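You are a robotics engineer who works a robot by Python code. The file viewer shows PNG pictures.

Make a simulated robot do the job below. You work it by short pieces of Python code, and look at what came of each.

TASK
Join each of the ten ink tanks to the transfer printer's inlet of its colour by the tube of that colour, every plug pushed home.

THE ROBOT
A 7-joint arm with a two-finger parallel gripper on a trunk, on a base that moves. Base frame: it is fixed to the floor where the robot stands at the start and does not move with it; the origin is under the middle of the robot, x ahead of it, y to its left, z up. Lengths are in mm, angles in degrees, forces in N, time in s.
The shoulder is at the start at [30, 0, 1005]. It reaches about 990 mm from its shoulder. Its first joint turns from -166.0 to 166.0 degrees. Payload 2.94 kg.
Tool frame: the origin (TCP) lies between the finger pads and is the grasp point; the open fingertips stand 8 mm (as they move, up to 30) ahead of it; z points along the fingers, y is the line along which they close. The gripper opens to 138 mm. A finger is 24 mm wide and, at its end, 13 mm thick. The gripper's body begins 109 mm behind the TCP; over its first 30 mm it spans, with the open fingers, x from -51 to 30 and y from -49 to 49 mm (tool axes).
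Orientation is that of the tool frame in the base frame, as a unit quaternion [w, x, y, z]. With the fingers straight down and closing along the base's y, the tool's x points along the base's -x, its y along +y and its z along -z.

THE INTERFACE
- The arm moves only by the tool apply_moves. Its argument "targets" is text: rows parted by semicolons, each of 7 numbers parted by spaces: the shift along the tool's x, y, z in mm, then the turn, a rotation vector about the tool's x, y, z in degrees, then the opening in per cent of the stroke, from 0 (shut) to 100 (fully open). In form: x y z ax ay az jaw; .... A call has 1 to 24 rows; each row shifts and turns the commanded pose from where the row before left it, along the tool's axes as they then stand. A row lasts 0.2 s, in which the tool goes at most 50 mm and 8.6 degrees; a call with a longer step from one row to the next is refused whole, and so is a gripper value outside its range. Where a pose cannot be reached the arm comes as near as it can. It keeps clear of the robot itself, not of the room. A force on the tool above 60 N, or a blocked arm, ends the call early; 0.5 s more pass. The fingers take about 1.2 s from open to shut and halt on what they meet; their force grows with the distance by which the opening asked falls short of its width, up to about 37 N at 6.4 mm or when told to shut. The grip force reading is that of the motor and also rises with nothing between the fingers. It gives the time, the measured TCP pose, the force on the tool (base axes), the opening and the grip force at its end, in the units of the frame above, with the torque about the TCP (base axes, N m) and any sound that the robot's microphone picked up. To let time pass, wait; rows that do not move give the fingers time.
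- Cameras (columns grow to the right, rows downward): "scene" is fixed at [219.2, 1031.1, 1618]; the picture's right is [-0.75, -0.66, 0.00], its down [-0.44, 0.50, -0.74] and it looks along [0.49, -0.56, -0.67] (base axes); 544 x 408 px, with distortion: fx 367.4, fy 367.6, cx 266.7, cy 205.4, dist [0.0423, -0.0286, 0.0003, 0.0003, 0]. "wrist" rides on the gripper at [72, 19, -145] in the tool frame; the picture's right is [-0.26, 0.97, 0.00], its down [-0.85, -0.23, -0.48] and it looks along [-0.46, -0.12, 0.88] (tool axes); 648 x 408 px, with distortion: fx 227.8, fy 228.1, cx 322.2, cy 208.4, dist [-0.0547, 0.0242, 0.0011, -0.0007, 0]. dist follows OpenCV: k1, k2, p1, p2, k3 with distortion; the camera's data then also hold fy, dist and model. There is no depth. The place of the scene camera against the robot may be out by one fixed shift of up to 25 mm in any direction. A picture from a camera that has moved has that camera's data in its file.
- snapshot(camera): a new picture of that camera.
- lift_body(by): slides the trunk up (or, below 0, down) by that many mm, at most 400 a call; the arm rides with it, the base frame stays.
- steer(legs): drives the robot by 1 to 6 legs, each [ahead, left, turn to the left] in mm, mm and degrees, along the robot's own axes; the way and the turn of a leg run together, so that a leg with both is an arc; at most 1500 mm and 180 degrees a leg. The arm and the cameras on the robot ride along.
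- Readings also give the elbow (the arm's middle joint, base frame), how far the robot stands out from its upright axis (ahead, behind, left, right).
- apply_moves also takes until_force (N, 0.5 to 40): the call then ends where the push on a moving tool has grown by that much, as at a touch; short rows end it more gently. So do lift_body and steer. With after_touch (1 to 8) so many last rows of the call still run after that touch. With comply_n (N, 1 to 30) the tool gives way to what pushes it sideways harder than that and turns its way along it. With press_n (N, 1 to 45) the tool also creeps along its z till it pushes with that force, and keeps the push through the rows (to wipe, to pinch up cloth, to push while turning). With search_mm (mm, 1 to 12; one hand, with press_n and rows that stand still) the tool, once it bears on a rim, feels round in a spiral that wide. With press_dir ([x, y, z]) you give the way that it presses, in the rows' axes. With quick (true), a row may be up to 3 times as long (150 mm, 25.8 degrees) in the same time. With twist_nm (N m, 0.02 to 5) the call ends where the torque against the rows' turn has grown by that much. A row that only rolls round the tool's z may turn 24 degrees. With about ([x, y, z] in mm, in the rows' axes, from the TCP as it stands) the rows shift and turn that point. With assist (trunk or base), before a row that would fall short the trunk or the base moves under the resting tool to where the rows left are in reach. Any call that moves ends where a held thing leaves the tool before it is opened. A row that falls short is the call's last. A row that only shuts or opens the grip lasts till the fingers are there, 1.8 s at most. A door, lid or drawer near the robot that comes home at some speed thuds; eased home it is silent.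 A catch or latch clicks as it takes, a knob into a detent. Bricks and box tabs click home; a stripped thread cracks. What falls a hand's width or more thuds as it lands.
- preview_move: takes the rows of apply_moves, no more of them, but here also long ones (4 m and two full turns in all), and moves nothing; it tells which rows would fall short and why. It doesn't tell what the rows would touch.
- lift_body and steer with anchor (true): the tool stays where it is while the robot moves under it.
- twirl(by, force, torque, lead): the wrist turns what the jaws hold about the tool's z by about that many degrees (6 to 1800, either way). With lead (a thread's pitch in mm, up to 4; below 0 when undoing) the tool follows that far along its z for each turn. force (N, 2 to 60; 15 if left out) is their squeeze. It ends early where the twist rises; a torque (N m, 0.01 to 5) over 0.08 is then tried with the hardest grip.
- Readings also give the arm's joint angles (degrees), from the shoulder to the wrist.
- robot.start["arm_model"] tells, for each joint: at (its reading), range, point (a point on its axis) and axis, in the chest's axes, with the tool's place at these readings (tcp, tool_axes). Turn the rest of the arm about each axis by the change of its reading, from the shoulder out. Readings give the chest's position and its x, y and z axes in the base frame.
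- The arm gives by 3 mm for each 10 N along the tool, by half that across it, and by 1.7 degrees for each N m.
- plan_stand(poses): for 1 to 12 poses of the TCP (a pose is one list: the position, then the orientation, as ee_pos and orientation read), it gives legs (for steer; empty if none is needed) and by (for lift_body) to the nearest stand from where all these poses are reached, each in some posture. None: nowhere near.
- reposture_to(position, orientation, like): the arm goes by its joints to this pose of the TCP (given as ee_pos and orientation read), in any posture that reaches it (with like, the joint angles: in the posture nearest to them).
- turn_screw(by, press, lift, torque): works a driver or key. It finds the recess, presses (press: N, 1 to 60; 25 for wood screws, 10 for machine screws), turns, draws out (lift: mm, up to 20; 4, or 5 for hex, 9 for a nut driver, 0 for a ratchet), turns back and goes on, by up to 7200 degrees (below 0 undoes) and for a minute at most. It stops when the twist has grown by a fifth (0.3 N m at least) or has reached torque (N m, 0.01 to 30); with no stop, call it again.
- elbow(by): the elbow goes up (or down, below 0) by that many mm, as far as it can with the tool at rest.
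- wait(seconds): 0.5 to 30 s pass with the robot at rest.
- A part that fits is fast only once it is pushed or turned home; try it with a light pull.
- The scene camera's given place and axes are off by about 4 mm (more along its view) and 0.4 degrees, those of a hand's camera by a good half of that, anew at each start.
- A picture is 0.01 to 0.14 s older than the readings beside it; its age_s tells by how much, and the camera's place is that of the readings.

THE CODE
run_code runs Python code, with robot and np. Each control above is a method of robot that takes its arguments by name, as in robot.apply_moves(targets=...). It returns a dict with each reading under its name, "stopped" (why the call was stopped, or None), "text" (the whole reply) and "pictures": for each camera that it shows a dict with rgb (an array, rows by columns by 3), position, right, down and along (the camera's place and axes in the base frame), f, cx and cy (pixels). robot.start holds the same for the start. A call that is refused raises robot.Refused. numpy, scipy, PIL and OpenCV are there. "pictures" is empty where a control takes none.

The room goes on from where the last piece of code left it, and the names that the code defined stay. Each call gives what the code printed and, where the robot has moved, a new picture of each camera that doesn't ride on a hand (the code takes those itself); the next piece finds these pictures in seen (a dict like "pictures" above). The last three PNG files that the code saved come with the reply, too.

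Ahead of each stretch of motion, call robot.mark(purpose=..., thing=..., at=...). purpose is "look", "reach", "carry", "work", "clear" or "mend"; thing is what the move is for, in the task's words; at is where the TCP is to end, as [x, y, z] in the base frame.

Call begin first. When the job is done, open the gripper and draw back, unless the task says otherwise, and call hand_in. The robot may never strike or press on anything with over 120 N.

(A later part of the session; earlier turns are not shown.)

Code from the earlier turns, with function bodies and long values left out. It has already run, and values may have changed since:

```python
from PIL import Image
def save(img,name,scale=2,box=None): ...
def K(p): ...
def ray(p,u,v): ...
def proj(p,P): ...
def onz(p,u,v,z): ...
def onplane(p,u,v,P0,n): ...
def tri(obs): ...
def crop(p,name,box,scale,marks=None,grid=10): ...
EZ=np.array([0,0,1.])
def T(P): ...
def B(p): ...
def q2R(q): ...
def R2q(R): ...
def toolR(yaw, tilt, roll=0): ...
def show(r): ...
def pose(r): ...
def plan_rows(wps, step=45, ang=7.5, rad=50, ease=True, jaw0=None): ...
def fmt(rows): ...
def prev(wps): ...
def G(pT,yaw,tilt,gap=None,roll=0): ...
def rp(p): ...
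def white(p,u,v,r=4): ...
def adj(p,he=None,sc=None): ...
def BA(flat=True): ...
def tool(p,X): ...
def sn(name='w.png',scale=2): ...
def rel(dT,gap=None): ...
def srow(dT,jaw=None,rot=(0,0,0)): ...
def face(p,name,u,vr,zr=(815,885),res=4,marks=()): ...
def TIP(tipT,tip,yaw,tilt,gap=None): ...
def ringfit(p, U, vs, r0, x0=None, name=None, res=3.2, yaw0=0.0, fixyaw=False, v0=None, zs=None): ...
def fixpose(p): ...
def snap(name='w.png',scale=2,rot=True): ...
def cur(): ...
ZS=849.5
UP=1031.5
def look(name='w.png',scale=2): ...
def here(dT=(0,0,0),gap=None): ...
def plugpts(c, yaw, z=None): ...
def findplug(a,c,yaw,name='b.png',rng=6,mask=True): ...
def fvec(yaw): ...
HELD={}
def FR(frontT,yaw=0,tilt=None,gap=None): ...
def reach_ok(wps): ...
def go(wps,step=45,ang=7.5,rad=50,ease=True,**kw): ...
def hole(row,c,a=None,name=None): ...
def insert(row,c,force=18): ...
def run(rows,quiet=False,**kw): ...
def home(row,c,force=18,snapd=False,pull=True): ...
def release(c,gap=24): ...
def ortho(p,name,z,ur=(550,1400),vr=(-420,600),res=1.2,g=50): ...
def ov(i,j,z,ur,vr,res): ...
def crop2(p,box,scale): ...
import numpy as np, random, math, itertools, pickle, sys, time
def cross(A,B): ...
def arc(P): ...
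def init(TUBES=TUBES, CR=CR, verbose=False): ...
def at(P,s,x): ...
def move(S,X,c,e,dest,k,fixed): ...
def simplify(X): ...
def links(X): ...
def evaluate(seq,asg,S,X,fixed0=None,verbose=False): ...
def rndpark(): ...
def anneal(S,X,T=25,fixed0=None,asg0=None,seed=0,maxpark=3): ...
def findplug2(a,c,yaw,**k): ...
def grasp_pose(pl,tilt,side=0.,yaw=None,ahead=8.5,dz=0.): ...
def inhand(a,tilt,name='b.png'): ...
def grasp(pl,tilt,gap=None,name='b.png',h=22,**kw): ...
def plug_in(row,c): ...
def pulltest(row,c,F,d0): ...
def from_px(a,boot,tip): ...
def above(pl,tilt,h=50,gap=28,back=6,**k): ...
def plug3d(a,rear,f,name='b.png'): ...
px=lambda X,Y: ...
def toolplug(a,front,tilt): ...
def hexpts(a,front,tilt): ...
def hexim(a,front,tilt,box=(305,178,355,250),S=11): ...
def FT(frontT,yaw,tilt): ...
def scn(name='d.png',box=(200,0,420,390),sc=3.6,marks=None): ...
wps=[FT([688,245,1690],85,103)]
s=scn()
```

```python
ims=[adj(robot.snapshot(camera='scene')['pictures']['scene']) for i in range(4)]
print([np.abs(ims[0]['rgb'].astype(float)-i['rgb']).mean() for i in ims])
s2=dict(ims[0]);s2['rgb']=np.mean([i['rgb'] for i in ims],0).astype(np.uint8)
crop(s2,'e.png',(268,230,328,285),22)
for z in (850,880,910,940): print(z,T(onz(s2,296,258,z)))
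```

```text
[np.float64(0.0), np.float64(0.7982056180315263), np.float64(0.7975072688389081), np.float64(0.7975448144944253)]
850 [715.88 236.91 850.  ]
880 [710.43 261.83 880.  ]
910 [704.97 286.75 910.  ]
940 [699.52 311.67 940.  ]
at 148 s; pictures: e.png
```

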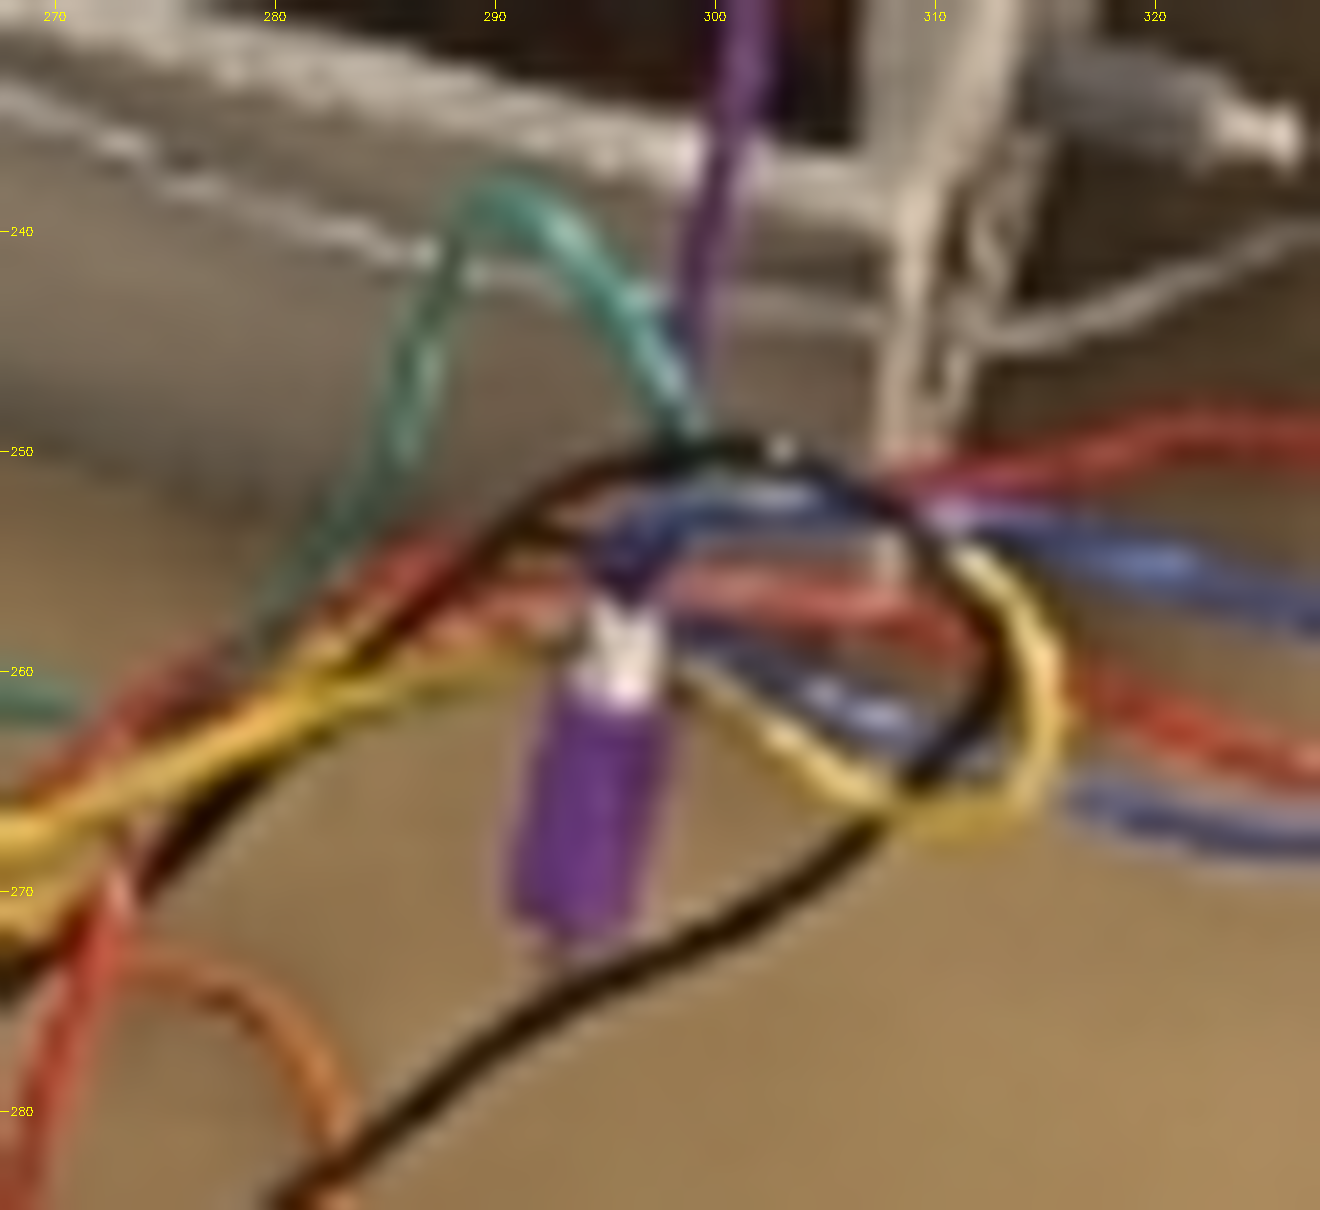

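```python
robot.mark(purpose='work',thing='purple tube, shaken free of the others',at=list(cur()[0]+EZ*20))
rows=[srow([0,0,z]) for z in (-30,0,90,0,-90,0,90,0,-40)]
r=run(rows,quick=True)
s=scn(None);crop(s,'e.png',(230,170,380,360),7)
```

```text
t 150.4 stop None TCP(T) [ 682.15  224.72 1684.4 ] F(T) [ 0.09 -0.04  0.4 ] tq [-0.05, 0.01, 0.01] gap 15.5 ff 37.1
  joints [71.7, 28.7, 109.3, 66.6, 55.9, 58.5, -63.2] elbow [ 388.6  -142.55 1424.5 ] chest [ 273.41    2.13 1104.3 ] base [252.4, 103.0, 22.7] out [449.0, 283.0, 283.0, 283.0]
at 151 s; pictures: scene, e.png
```

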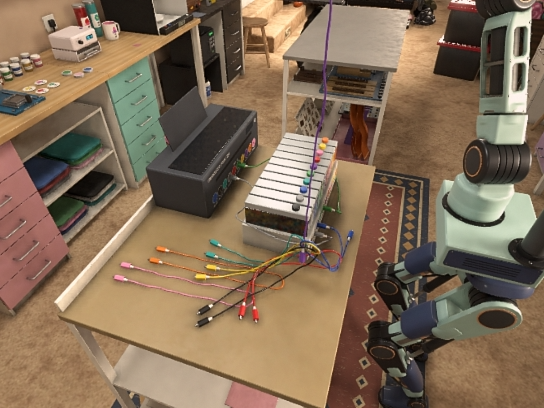

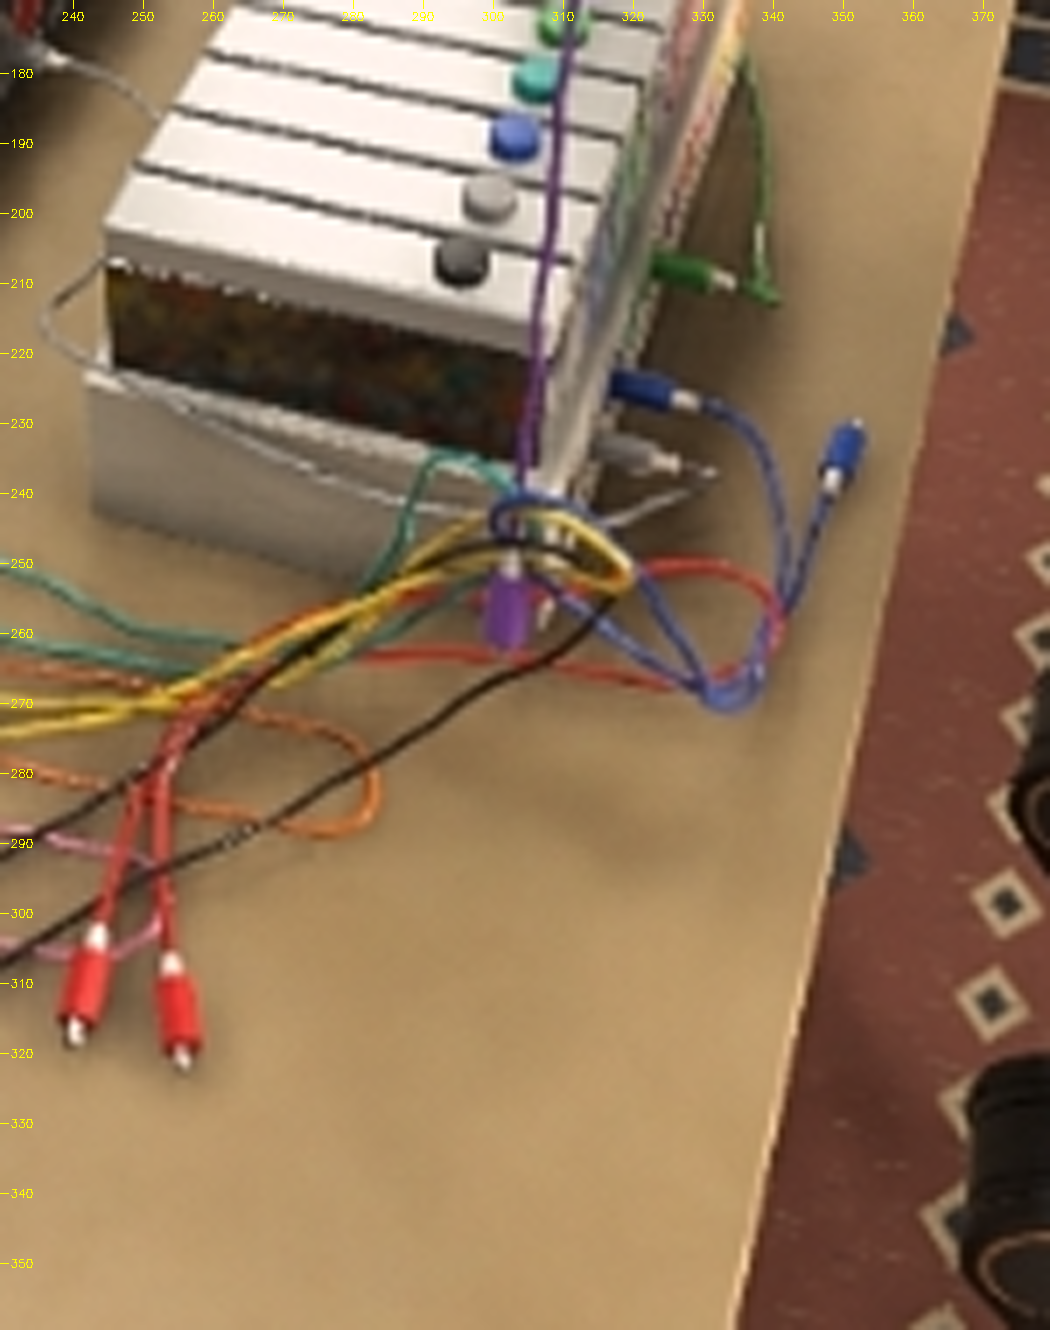

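```python
wps=[FT([615,320,1585],82,90),FT([615,270,1440],55,62),FT([640,170,1270],10,22)]
robot.mark(purpose='carry',thing='purple tube plug',at=list(wps[-1][0]))
r=go(wps,step=30,rad=60)
s=scn(None);crop(s,'e.png',(170,190,380,360),6.5)
a=look('w.png')
```

```text
Traceback (most recent call last):
  File "code90", line 4, in <module>
    r=go(wps,step=30,rad=60)
  File "code31", line 10, in go
    reach_ok(wps);return run(plan_rows(wps,step,ang,rad,ease),**kw)
    ~~~~~~~~^^^^^
  File "code31", line 8, in reach_ok
    if 'every row is in reach' not in t: raise RuntimeError(t)
                                         ^^^^^^^^^^^^^^^^^^^^^
RuntimeError: would fall short: row 3 (row 3: the arm would meet the robot's body; short by 143.0 mm and 51.0 degrees; another posture of the arm reaches the last pose; with assist the robot looks for a place from which the rows are in reach)
at 151 s; pictures: scene
```

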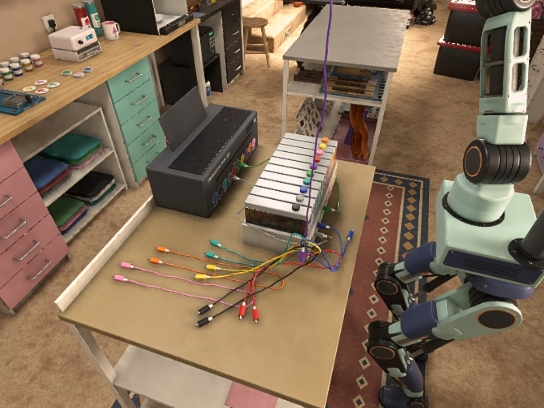

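```python
for w in ([FT([620,320,1585],88,90),FT([625,290,1440],85,55),FT([645,200,1280],50,20),FT([660,150,1200],10,14)],
          [FT([620,320,1585],88,90),FT([635,270,1440],88,55),FT([660,190,1270],80,15)],
          [FT([620,320,1585],88,90),FT([650,270,1440],88,55),FT([700,170,1270],40,15)]):
    prev(w)
```

```text
preview: every row is in reach
preview: every row is in reach
preview: every row is in reach
at 151 s; pictures: scene
```

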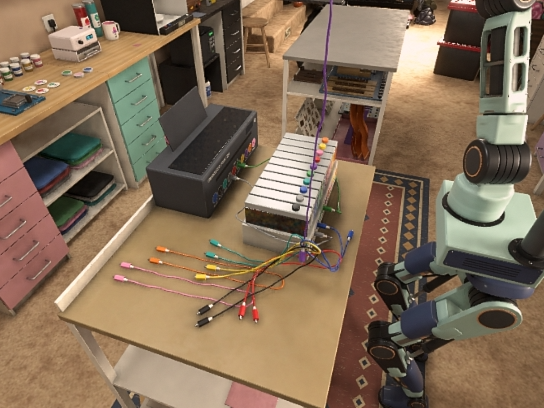

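```python
s=scn(None)
for nm,px,z in (('Bo',(349,238),806),('redbend',(342,258),815),('blue',(332,270),805),('Pi',(302,251),925)): print(nm,T(onz(s,*px,z)))
def HL(line,z,yaw,tilt):
    # hand pose so that the tube hangs down over the plan point 'line'; z is the plug front's height
    p=np.radians(tilt-HELD['tilt']);o=(37*np.cos(p)+22*(1-np.sin(p)))*fvec(yaw)
    return FR([line[0]+o[0],line[1]+o[1],z],yaw,tilt=tilt)
wA=[HL((648,305),1605,88,92),HL((620,235),1505,88,70),HL((578,165),1410,85,42),HL((568,60),1295,55,16)]
wB=[HL((570,-80),1160,5,8),HL((590,-220),1030,-35,8),FR([690,-300,900],-20),FR([770,-290,830],0)]
prev(wA+wB)
```

```text
Bo [594.25  73.31 806.  ]
redbend [599.73 165.62 815.  ]
blue [618.35 208.55 805.  ]
Pi [694.22 272.68 925.  ]
preview: every row is in reach
at 151 s; pictures: scene
```

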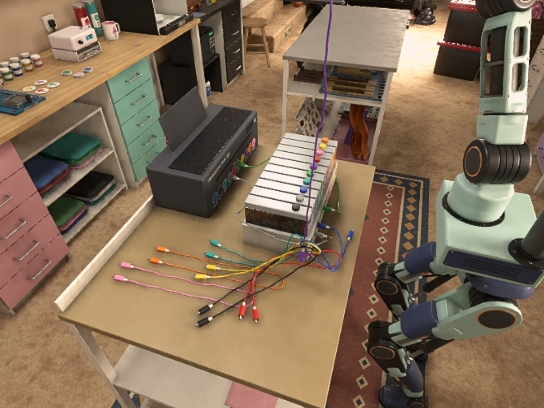

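```python
robot.mark(purpose='carry',thing='purple tube, laid aside along the front edge',at=list(wB[-1][0]))
r=go(wA,step=28,rad=50)
s=scn(None);crop(s,'e.png',(170,170,380,360),6.5)
a=look('w.png')
```

```text
t 155.3 stop None TCP(T) [ 584.87   86.18 1320.4 ] F(T) [-0.09  0.04  0.  ] tq [-0.05, 0.0, -0.01] gap 15.5 ff 36.5
  joints [114.3, 27.4, 147.2, 93.8, -9.2, 94.3, -22.4] elbow [ 266.1  -135.01 1439.8 ] chest [ 273.5    2.1 1104. ] base [252.4, 103.0, 22.7] out [350.0, 283.0, 283.0, 283.0]
at 156 s; pictures: scene, e.png, w.png
```

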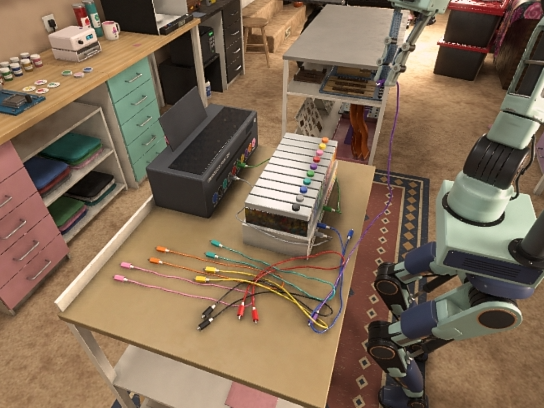

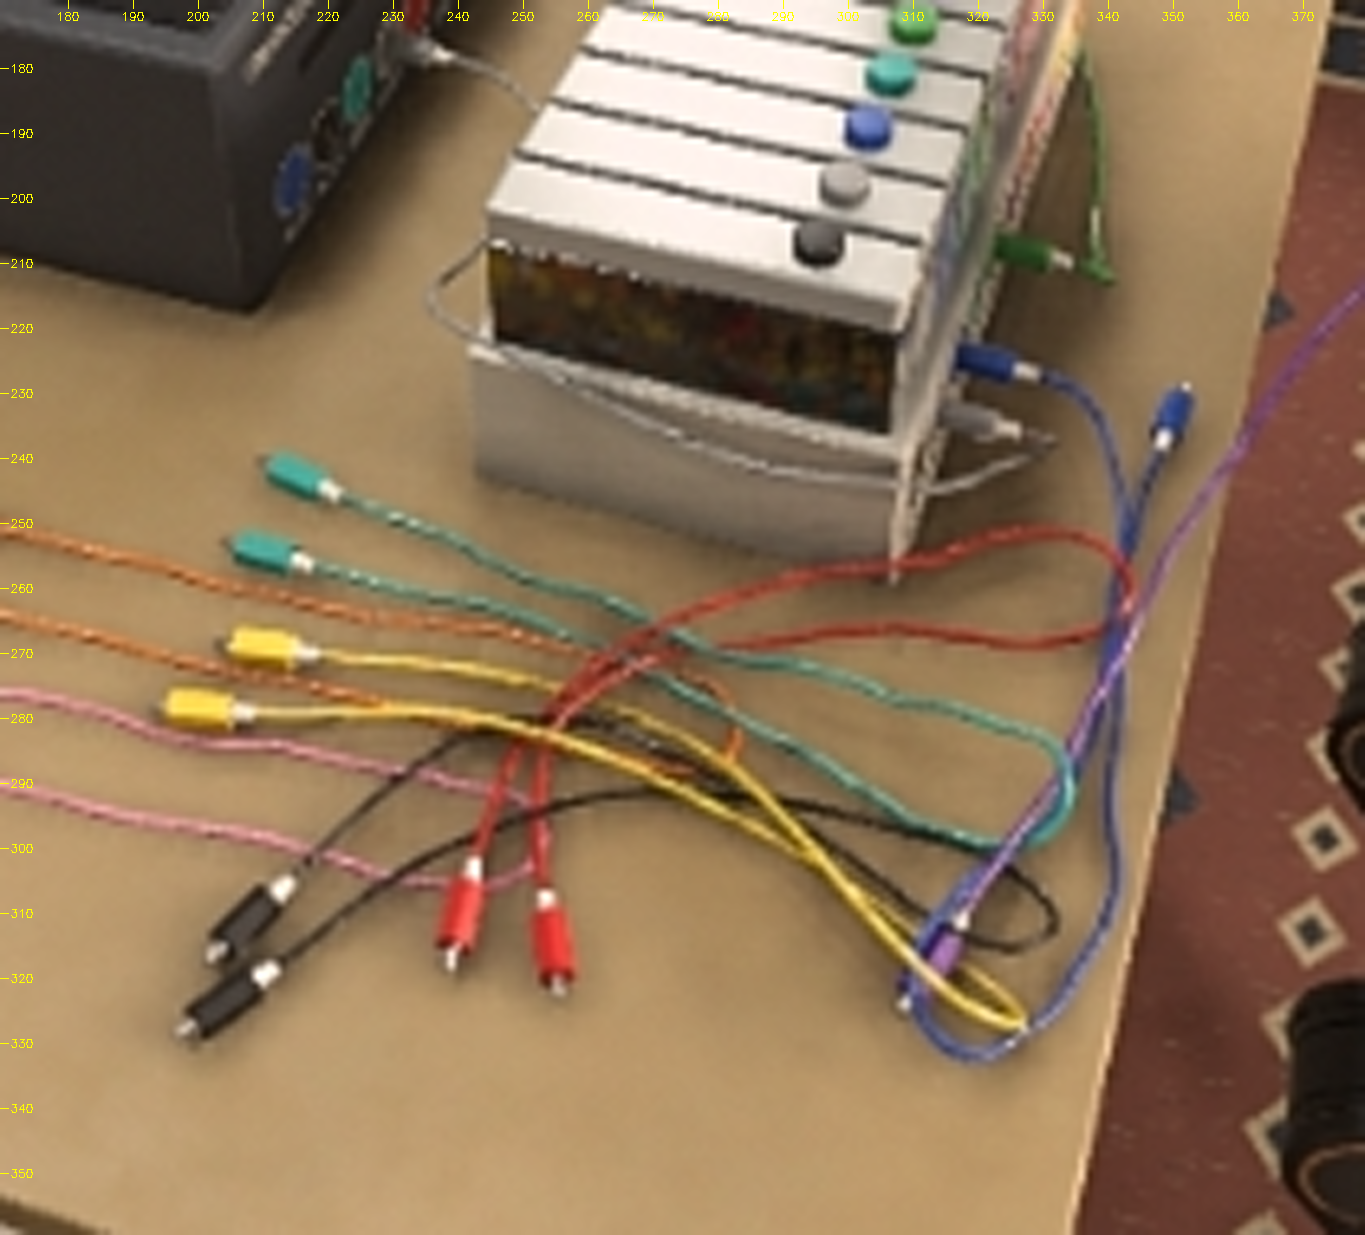

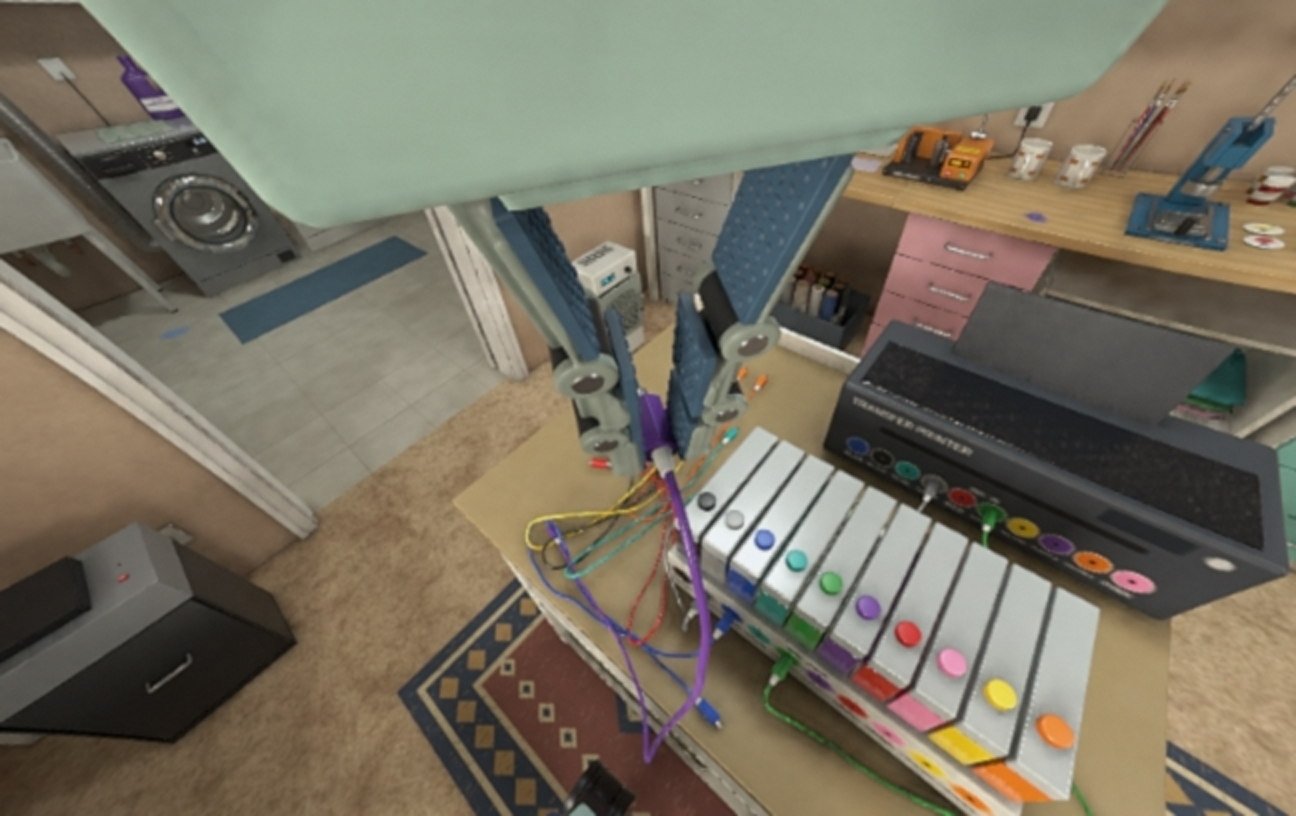

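```python
crop(s,'e.png',(290,270,355,340),19)
crop(a,'c.png',(255,235,345,325),14)
ortho(s,'o.png',805,ur=(540,1000),vr=(0,560),res=2.5)
```

```text
at 156 s; pictures: e.png, c.png, o.png
```

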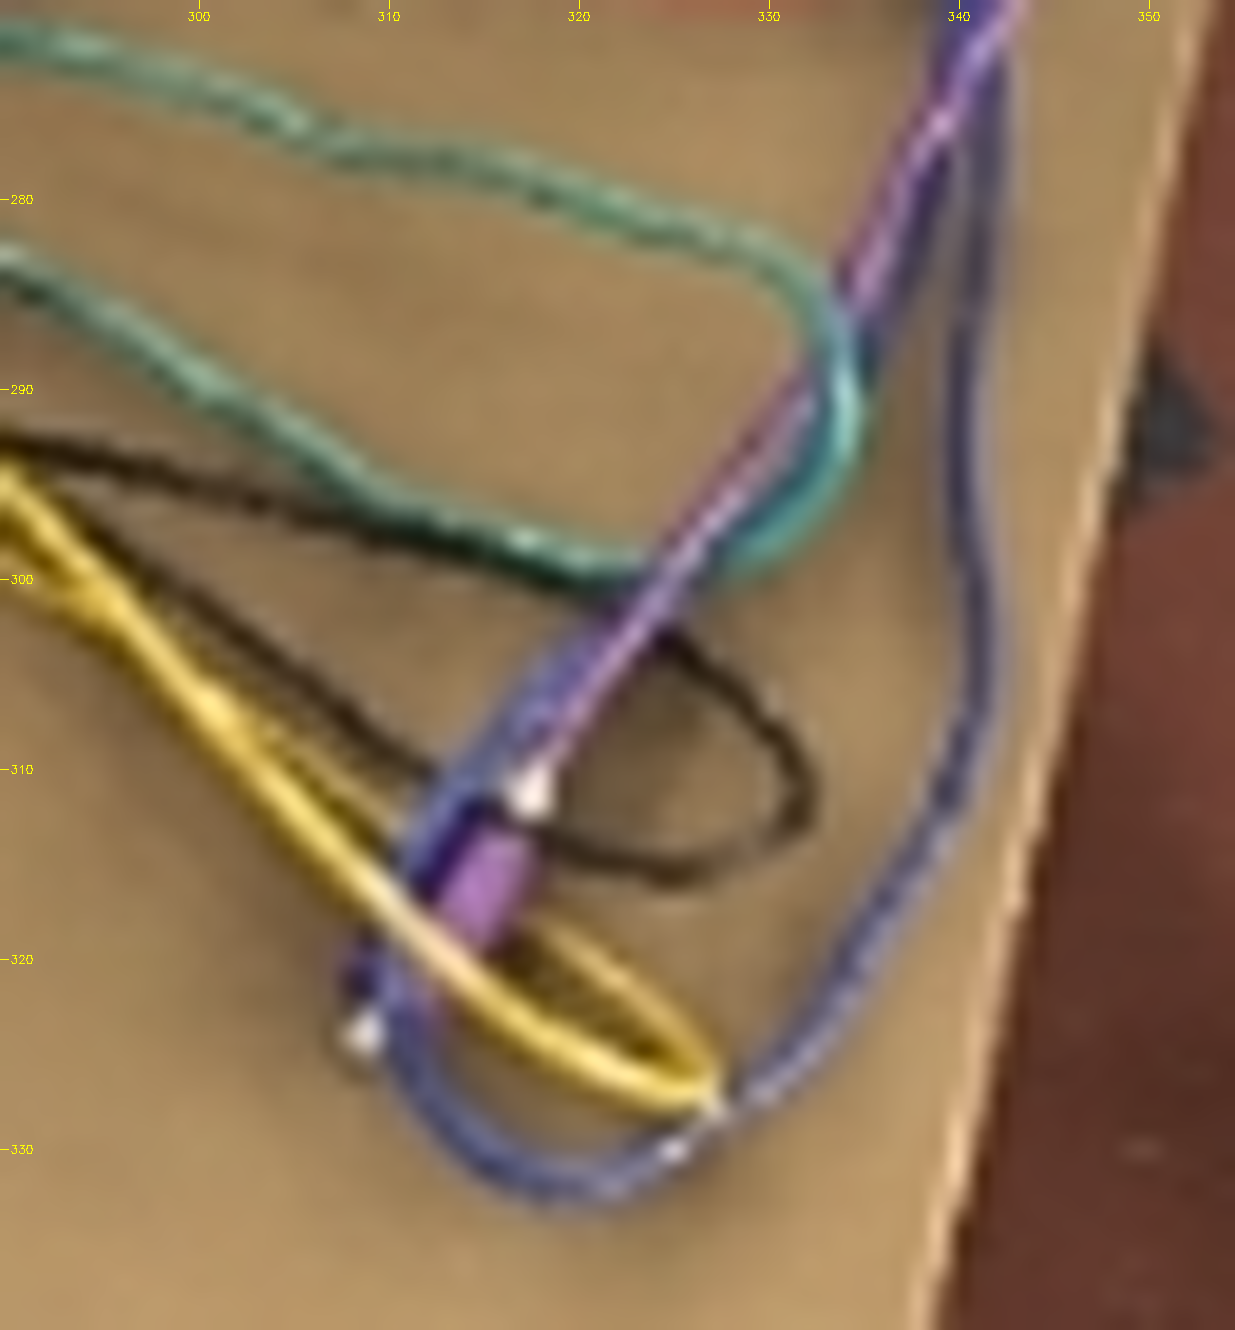

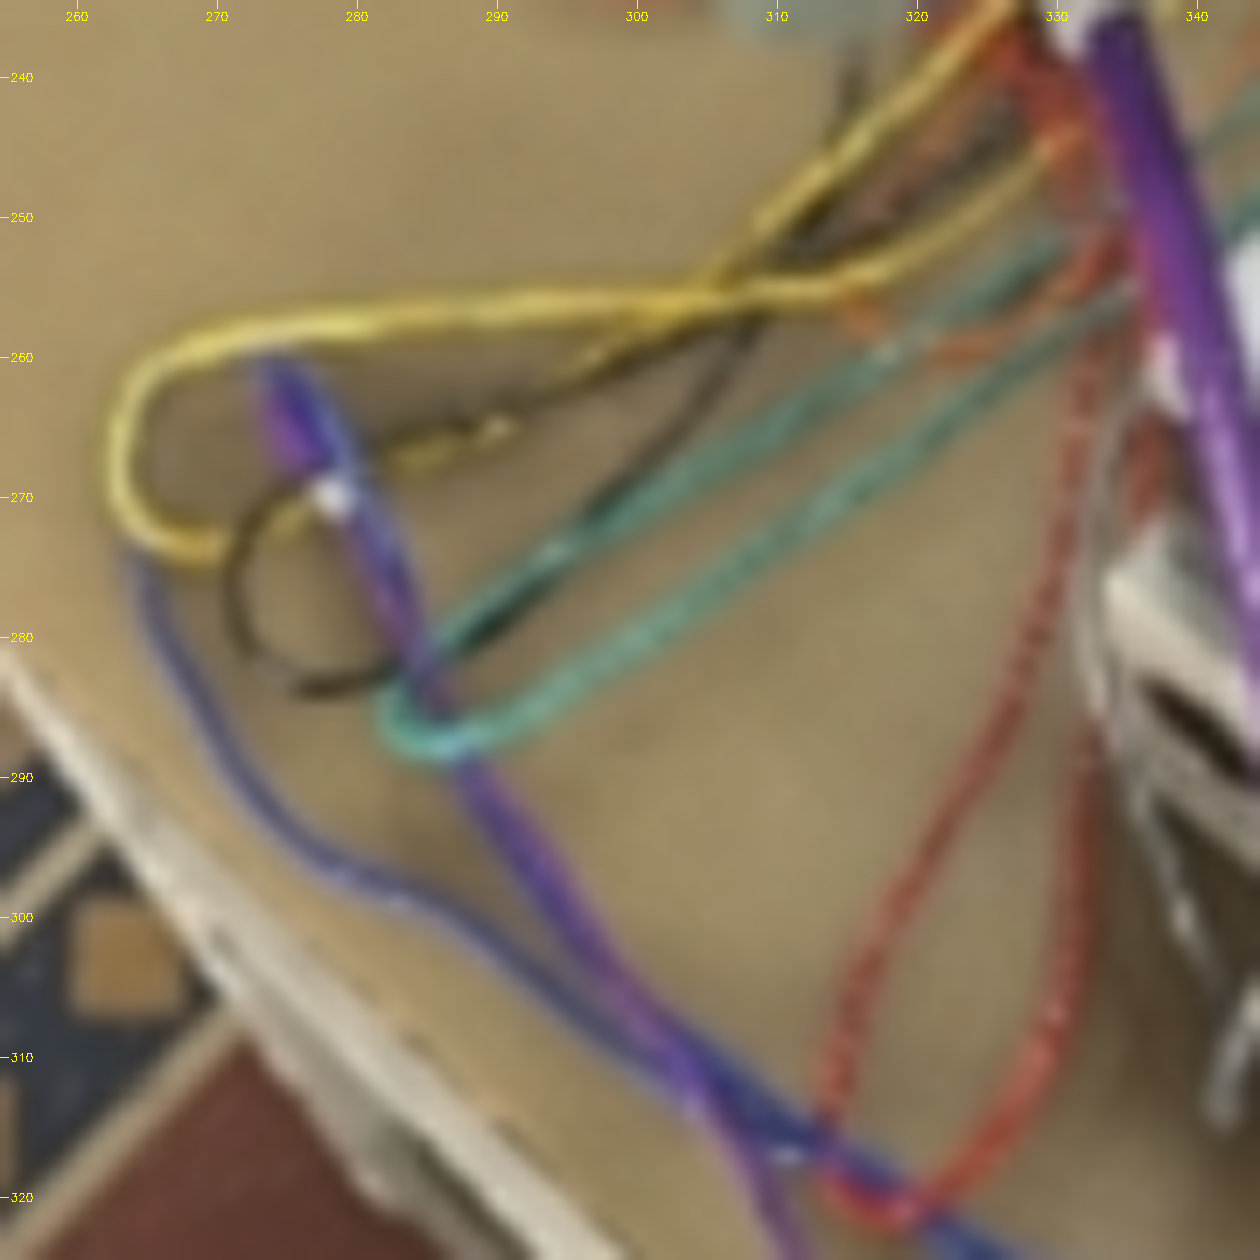

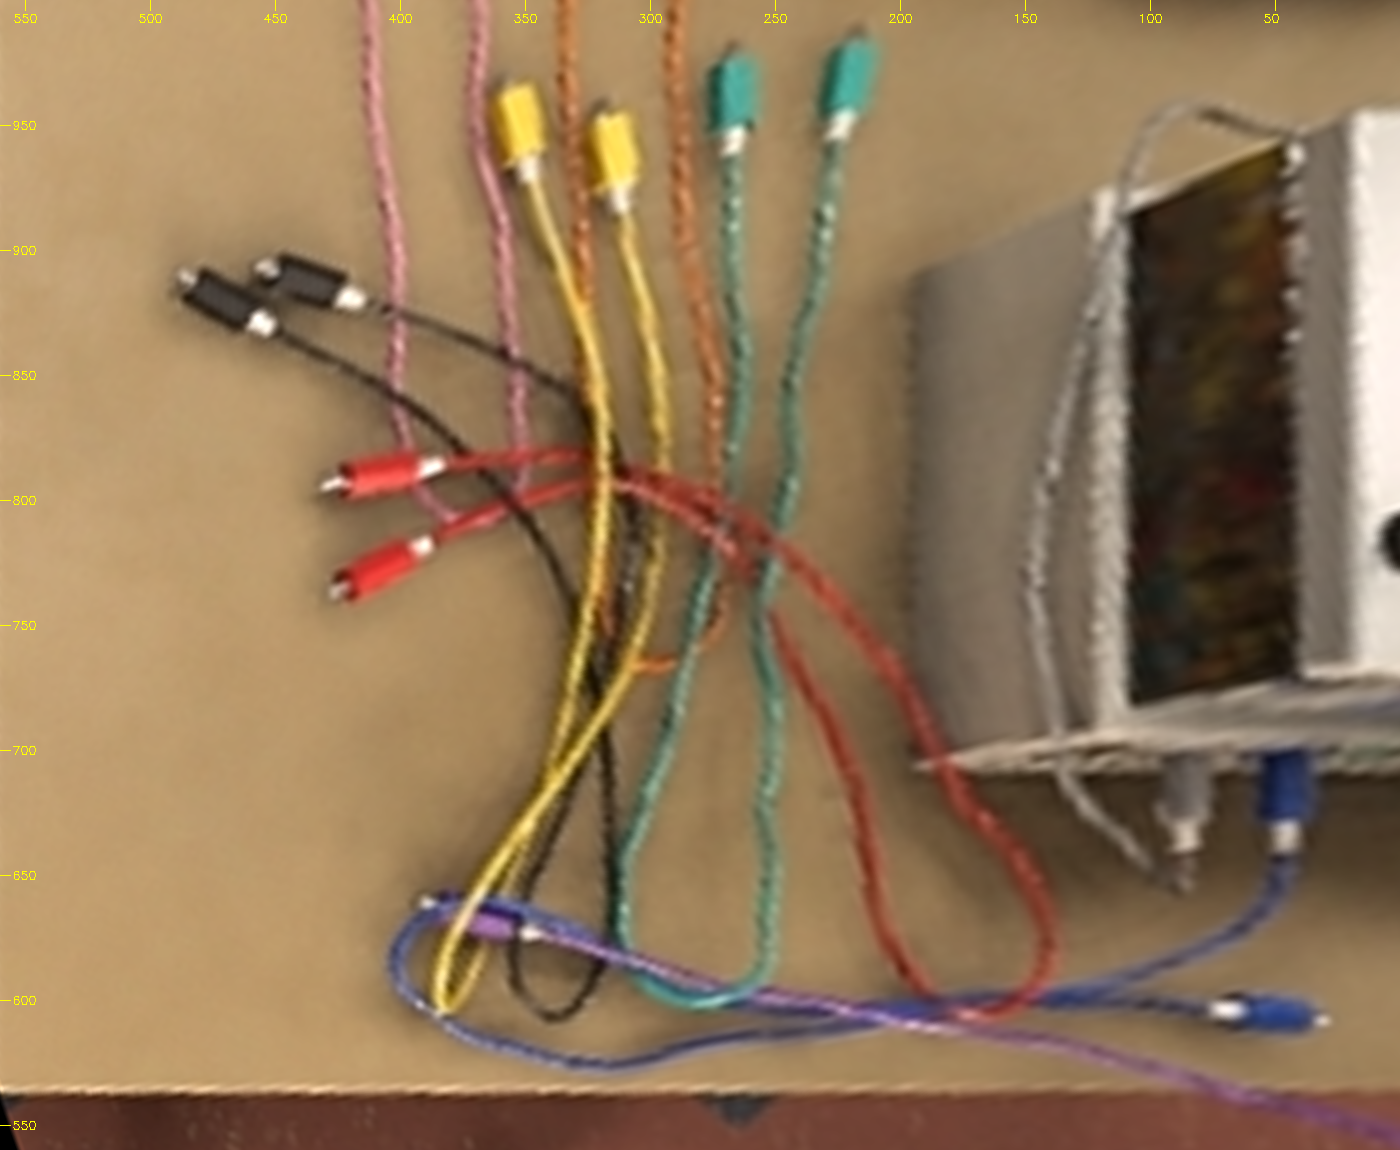

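```python
wps=[HL((610,130),1440,85,50),HL((655,170),1580,88,82),HL((675,190),1655,88,97)]
robot.mark(purpose='carry',thing='purple tube, drawn out of the pile',at=list(wps[-1][0]))
r=go(wps,step=26,rad=50)
s=scn(None);crop(s,'e.png',(170,170,380,360),6.5)
```

```text
t 159.6 stop None TCP(T) [ 674.2   163.66 1633.9 ] F(T) [-1.37  0.34 -0.6 ] tq [0.0, 0.02, 0.03] gap 15.5 ff 37.0
  joints [68.2, 46.0, 123.1, 69.3, 25.4, 60.6, -49.9] elbow [ 423.89 -213.22 1367.3 ] chest [ 273.5    2.1 1104.1] base [252.4, 103.0, 22.7] out [445.0, 283.0, 283.0, 289.0]
at 160 s; pictures: scene, e.png
```

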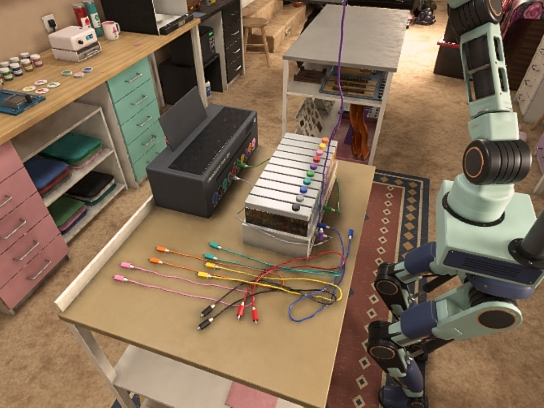

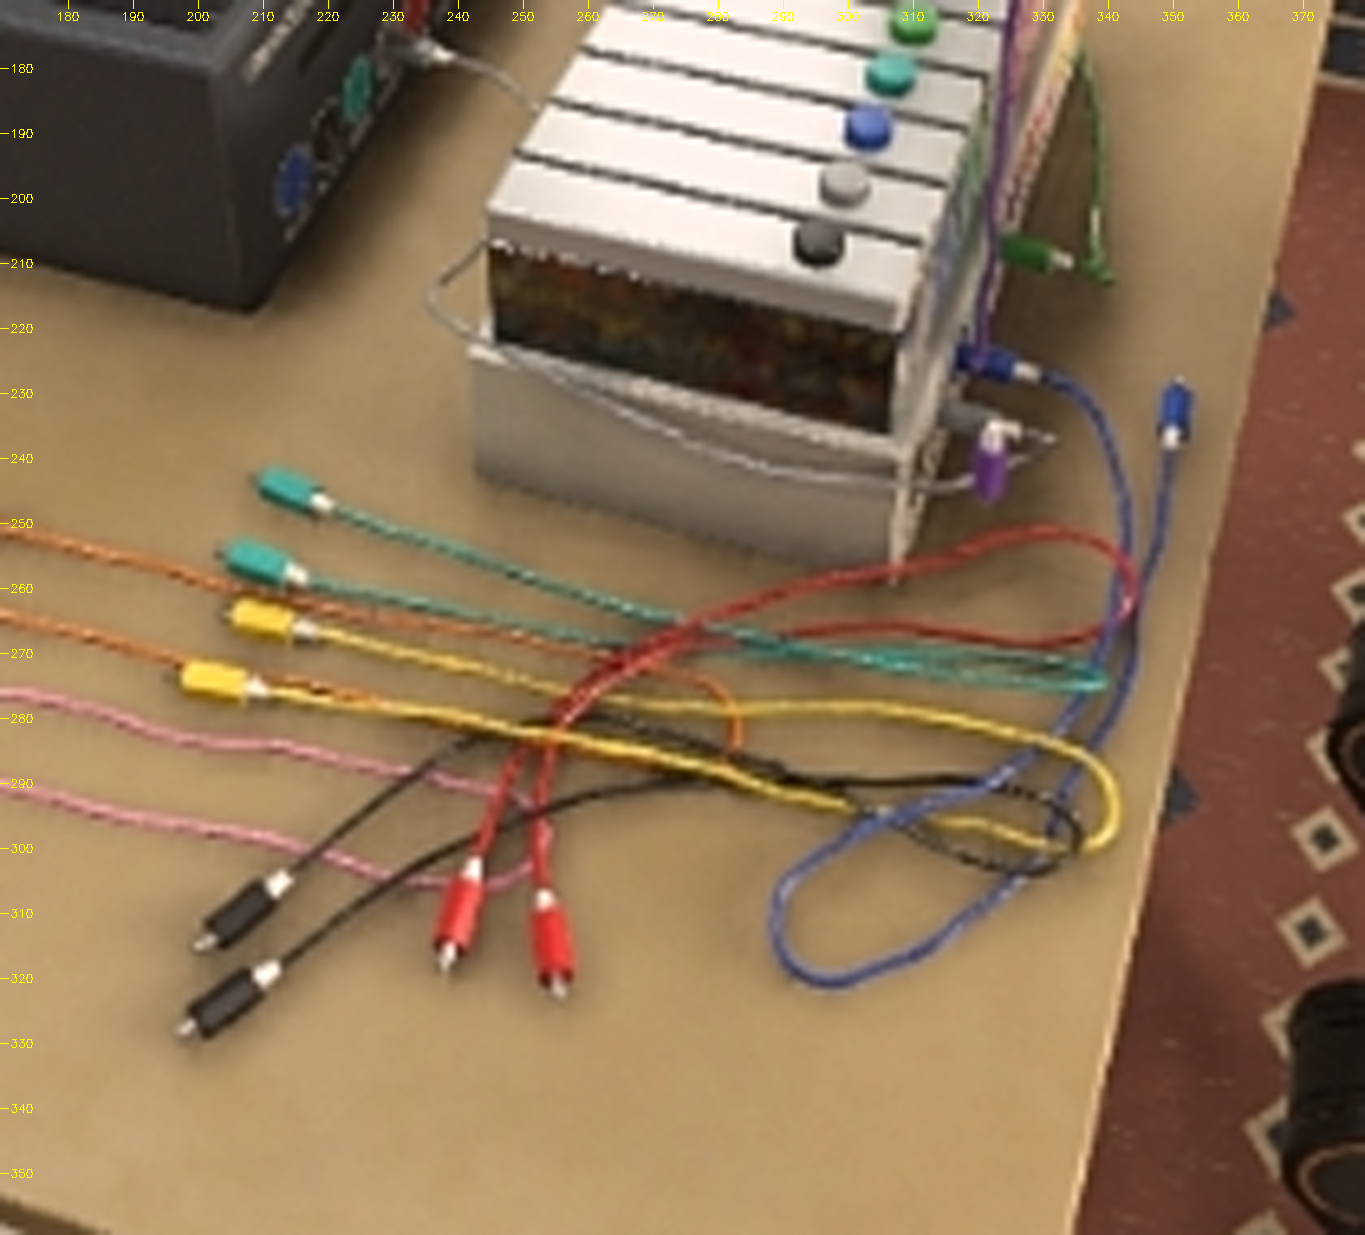

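```python
s=scn(None);px=white(s,322,236,2);print(px)
for z in (850,870,890,910): print(T(onz(s,*px,z)))
P,R=cur();print('held front',T(P+R@HELD['front']))
wps=[HL((640,110),1705,88,110),HL((618,-55),1690,88,118)]
prev(wps+[HL((612,-70),1590,88,105),HL((605,-240),1440,70,70),HL((680,-315),1310,40,35),HL((830,-315),1130,15,14),HL((930,-290),960,15,12),FR([UP-25,-205,865]),FR([UP-16,-198,ZS])])
```

```text
(np.float64(319.4982078853046), np.float64(235.04032258064512))
[675.1  132.59 850.  ]
[672.52 151.92 870.  ]
[669.95 171.25 890.  ]
[667.37 190.59 910.  ]
held front [ 678.36  189.95 1653.75]
preview: every row is in reach
at 162 s; pictures: scene
```

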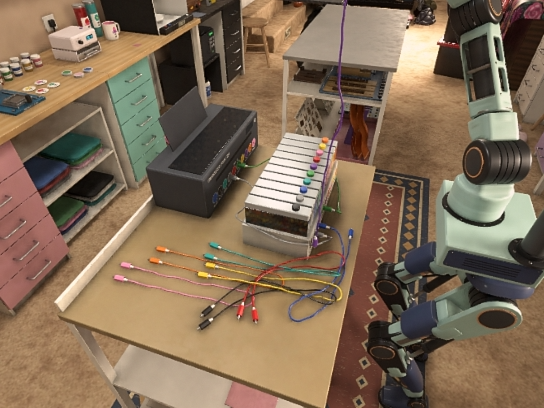

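```python
wps=[HL((630,100),1680,88,105),HL((612,-20),1665,88,112),HL((610,-55),1605,88,106)]
robot.mark(purpose='carry',thing='purple tube, its free plug set down in front of the rack',at=list(wps[-1][0]))
r=go(wps,step=22,rad=40)
s=scn(None);crop(s,'e.png',(300,140,400,260),10)
```

```text
t 165.7 stop None TCP(T) [ 607.06  -80.47 1577.5 ] F(T) [ 0.52  0.22 -0.1 ] tq [-0.01, 0.02, 0.0] gap 15.5 ff 37.1
  joints [87.6, 68.8, 131.1, 76.0, 24.7, 75.0, -49.2] elbow [ 346.45 -323.76 1252.8 ] chest [ 273.59    2.06 1104.1 ] base [252.4, 103.0, 22.7] out [375.0, 283.0, 283.0, 410.0]
at 166 s; pictures: scene, e.png
```

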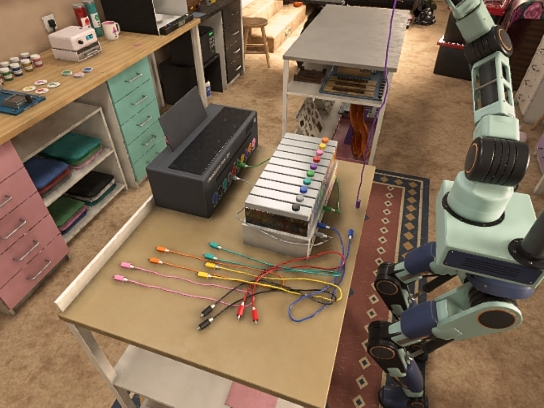

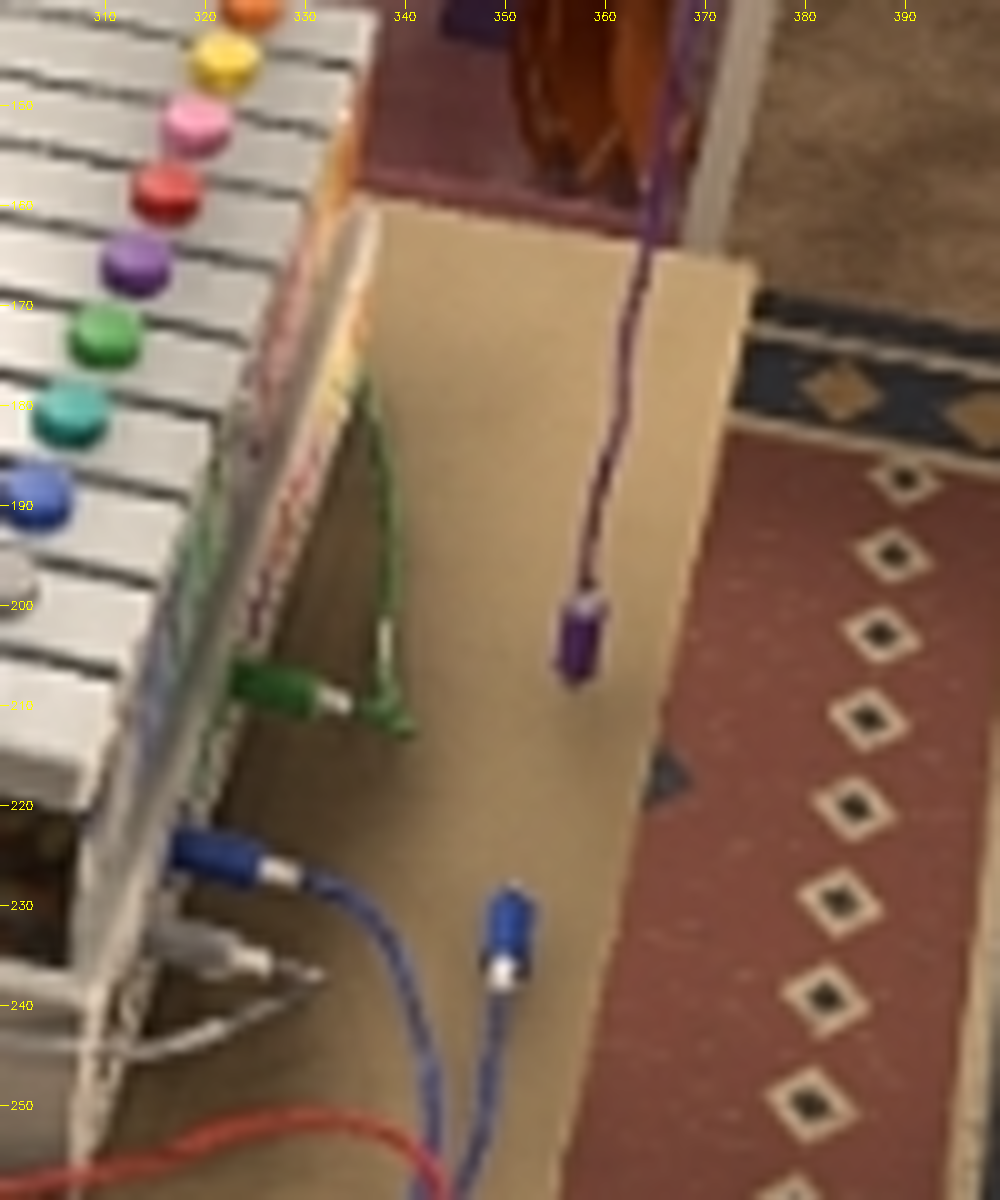

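```python
wps=[HL((618,-95),1555,85,98),HL((612,-240),1440,72,72),HL((680,-312),1330,45,48),HL((810,-315),1195,15,34),HL((925,-295),1045,10,28),FR([1000,-220,925],10,tilt=18),FR([UP-24,-200,862]),FR([UP-16,-198,ZS])]
robot.mark(purpose='carry',thing='purple tube plug',at=list(wps[-1][0]))
r=go(wps,step=34,rad=50)
s=scn(None);crop(s,'e.png',(220,110,400,260),7)
H,a,d=hole('P','purple',name='w.png')
Image.fromarray(hexim(a,HELD['front'],12,box=(290,160,380,250),S=10)).save('b.png')
```

```text
Traceback (most recent call last):
  File "code98", line 4, in <module>
    r=go(wps,step=34,rad=50)
  File "code31", line 10, in go
    reach_ok(wps);return run(plan_rows(wps,step,ang,rad,ease),**kw)
    ~~~~~~~~^^^^^
  File "code31", line 8, in reach_ok
    if 'every row is in reach' not in t: raise RuntimeError(t)
                                         ^^^^^^^^^^^^^^^^^^^^^
RuntimeError: would fall short: row 2 (row 2: joint 6 at its end (1 is at the shoulder); short by 3.0 mm and 1.0 degrees; another posture of the arm reaches the last pose; with assist the robot looks for a place from which the rows are in reach)
at 166 s; pictures: scene
```

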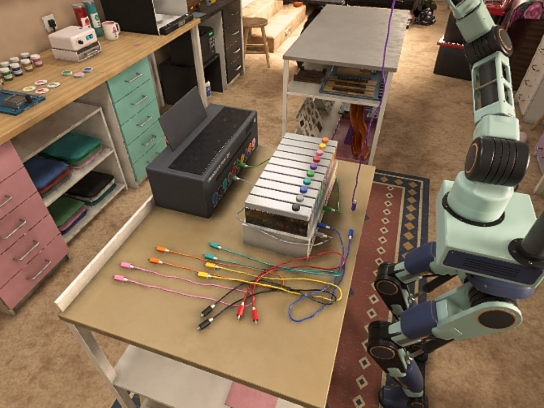

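```python
wps=[HL((618,-95),1555,75,98),HL((612,-240),1440,42,72),HL((680,-312),1330,22,52),HL((810,-315),1195,12,36),HL((925,-295),1045,10,28),FR([1000,-220,925],10,tilt=18),FR([UP-24,-200,862]),FR([UP-16,-198,ZS])]
prev(wps)
r=go(wps,step=34,rad=50)
s=scn(None);crop(s,'e.png',(220,110,400,260),7)
H,a,d=hole('P','purple',name='w.png')
Image.fromarray(hexim(a,HELD['front'],12,box=(290,160,380,250),S=10)).save('b.png')
```

```text
preview: every row is in reach
t 175.8 stop None TCP(T) [ 990.43 -196.97  872.5 ] F(T) [ 0.11 -1.34  0.2 ] tq [-0.01, -0.01, -0.02] gap 15.5 ff 37.3
  joints [37.1, 67.8, 46.8, 53.9, -45.3, 61.6, 1.8] elbow [ 593.12 -180.64 1218.5 ] chest [ 273.3     1.86 1102.6 ] base [252.3, 103.0, 22.7] out [741.0, 283.0, 283.0, 283.0]
ringfit [-1.91 -0.11  2.21 -0.15 15.6  -0.17] sd [0.1  0.06 0.15 0.04 0.03 0.05] n 255 mad 0.2042352309145734
hole T [1029.59 -197.81  851.71] in tool [-33.19  -2.54  28.78] to go [15.71 -0.56  3.1 ]
at 176 s; pictures: scene, e.png, w.png, b.png
```

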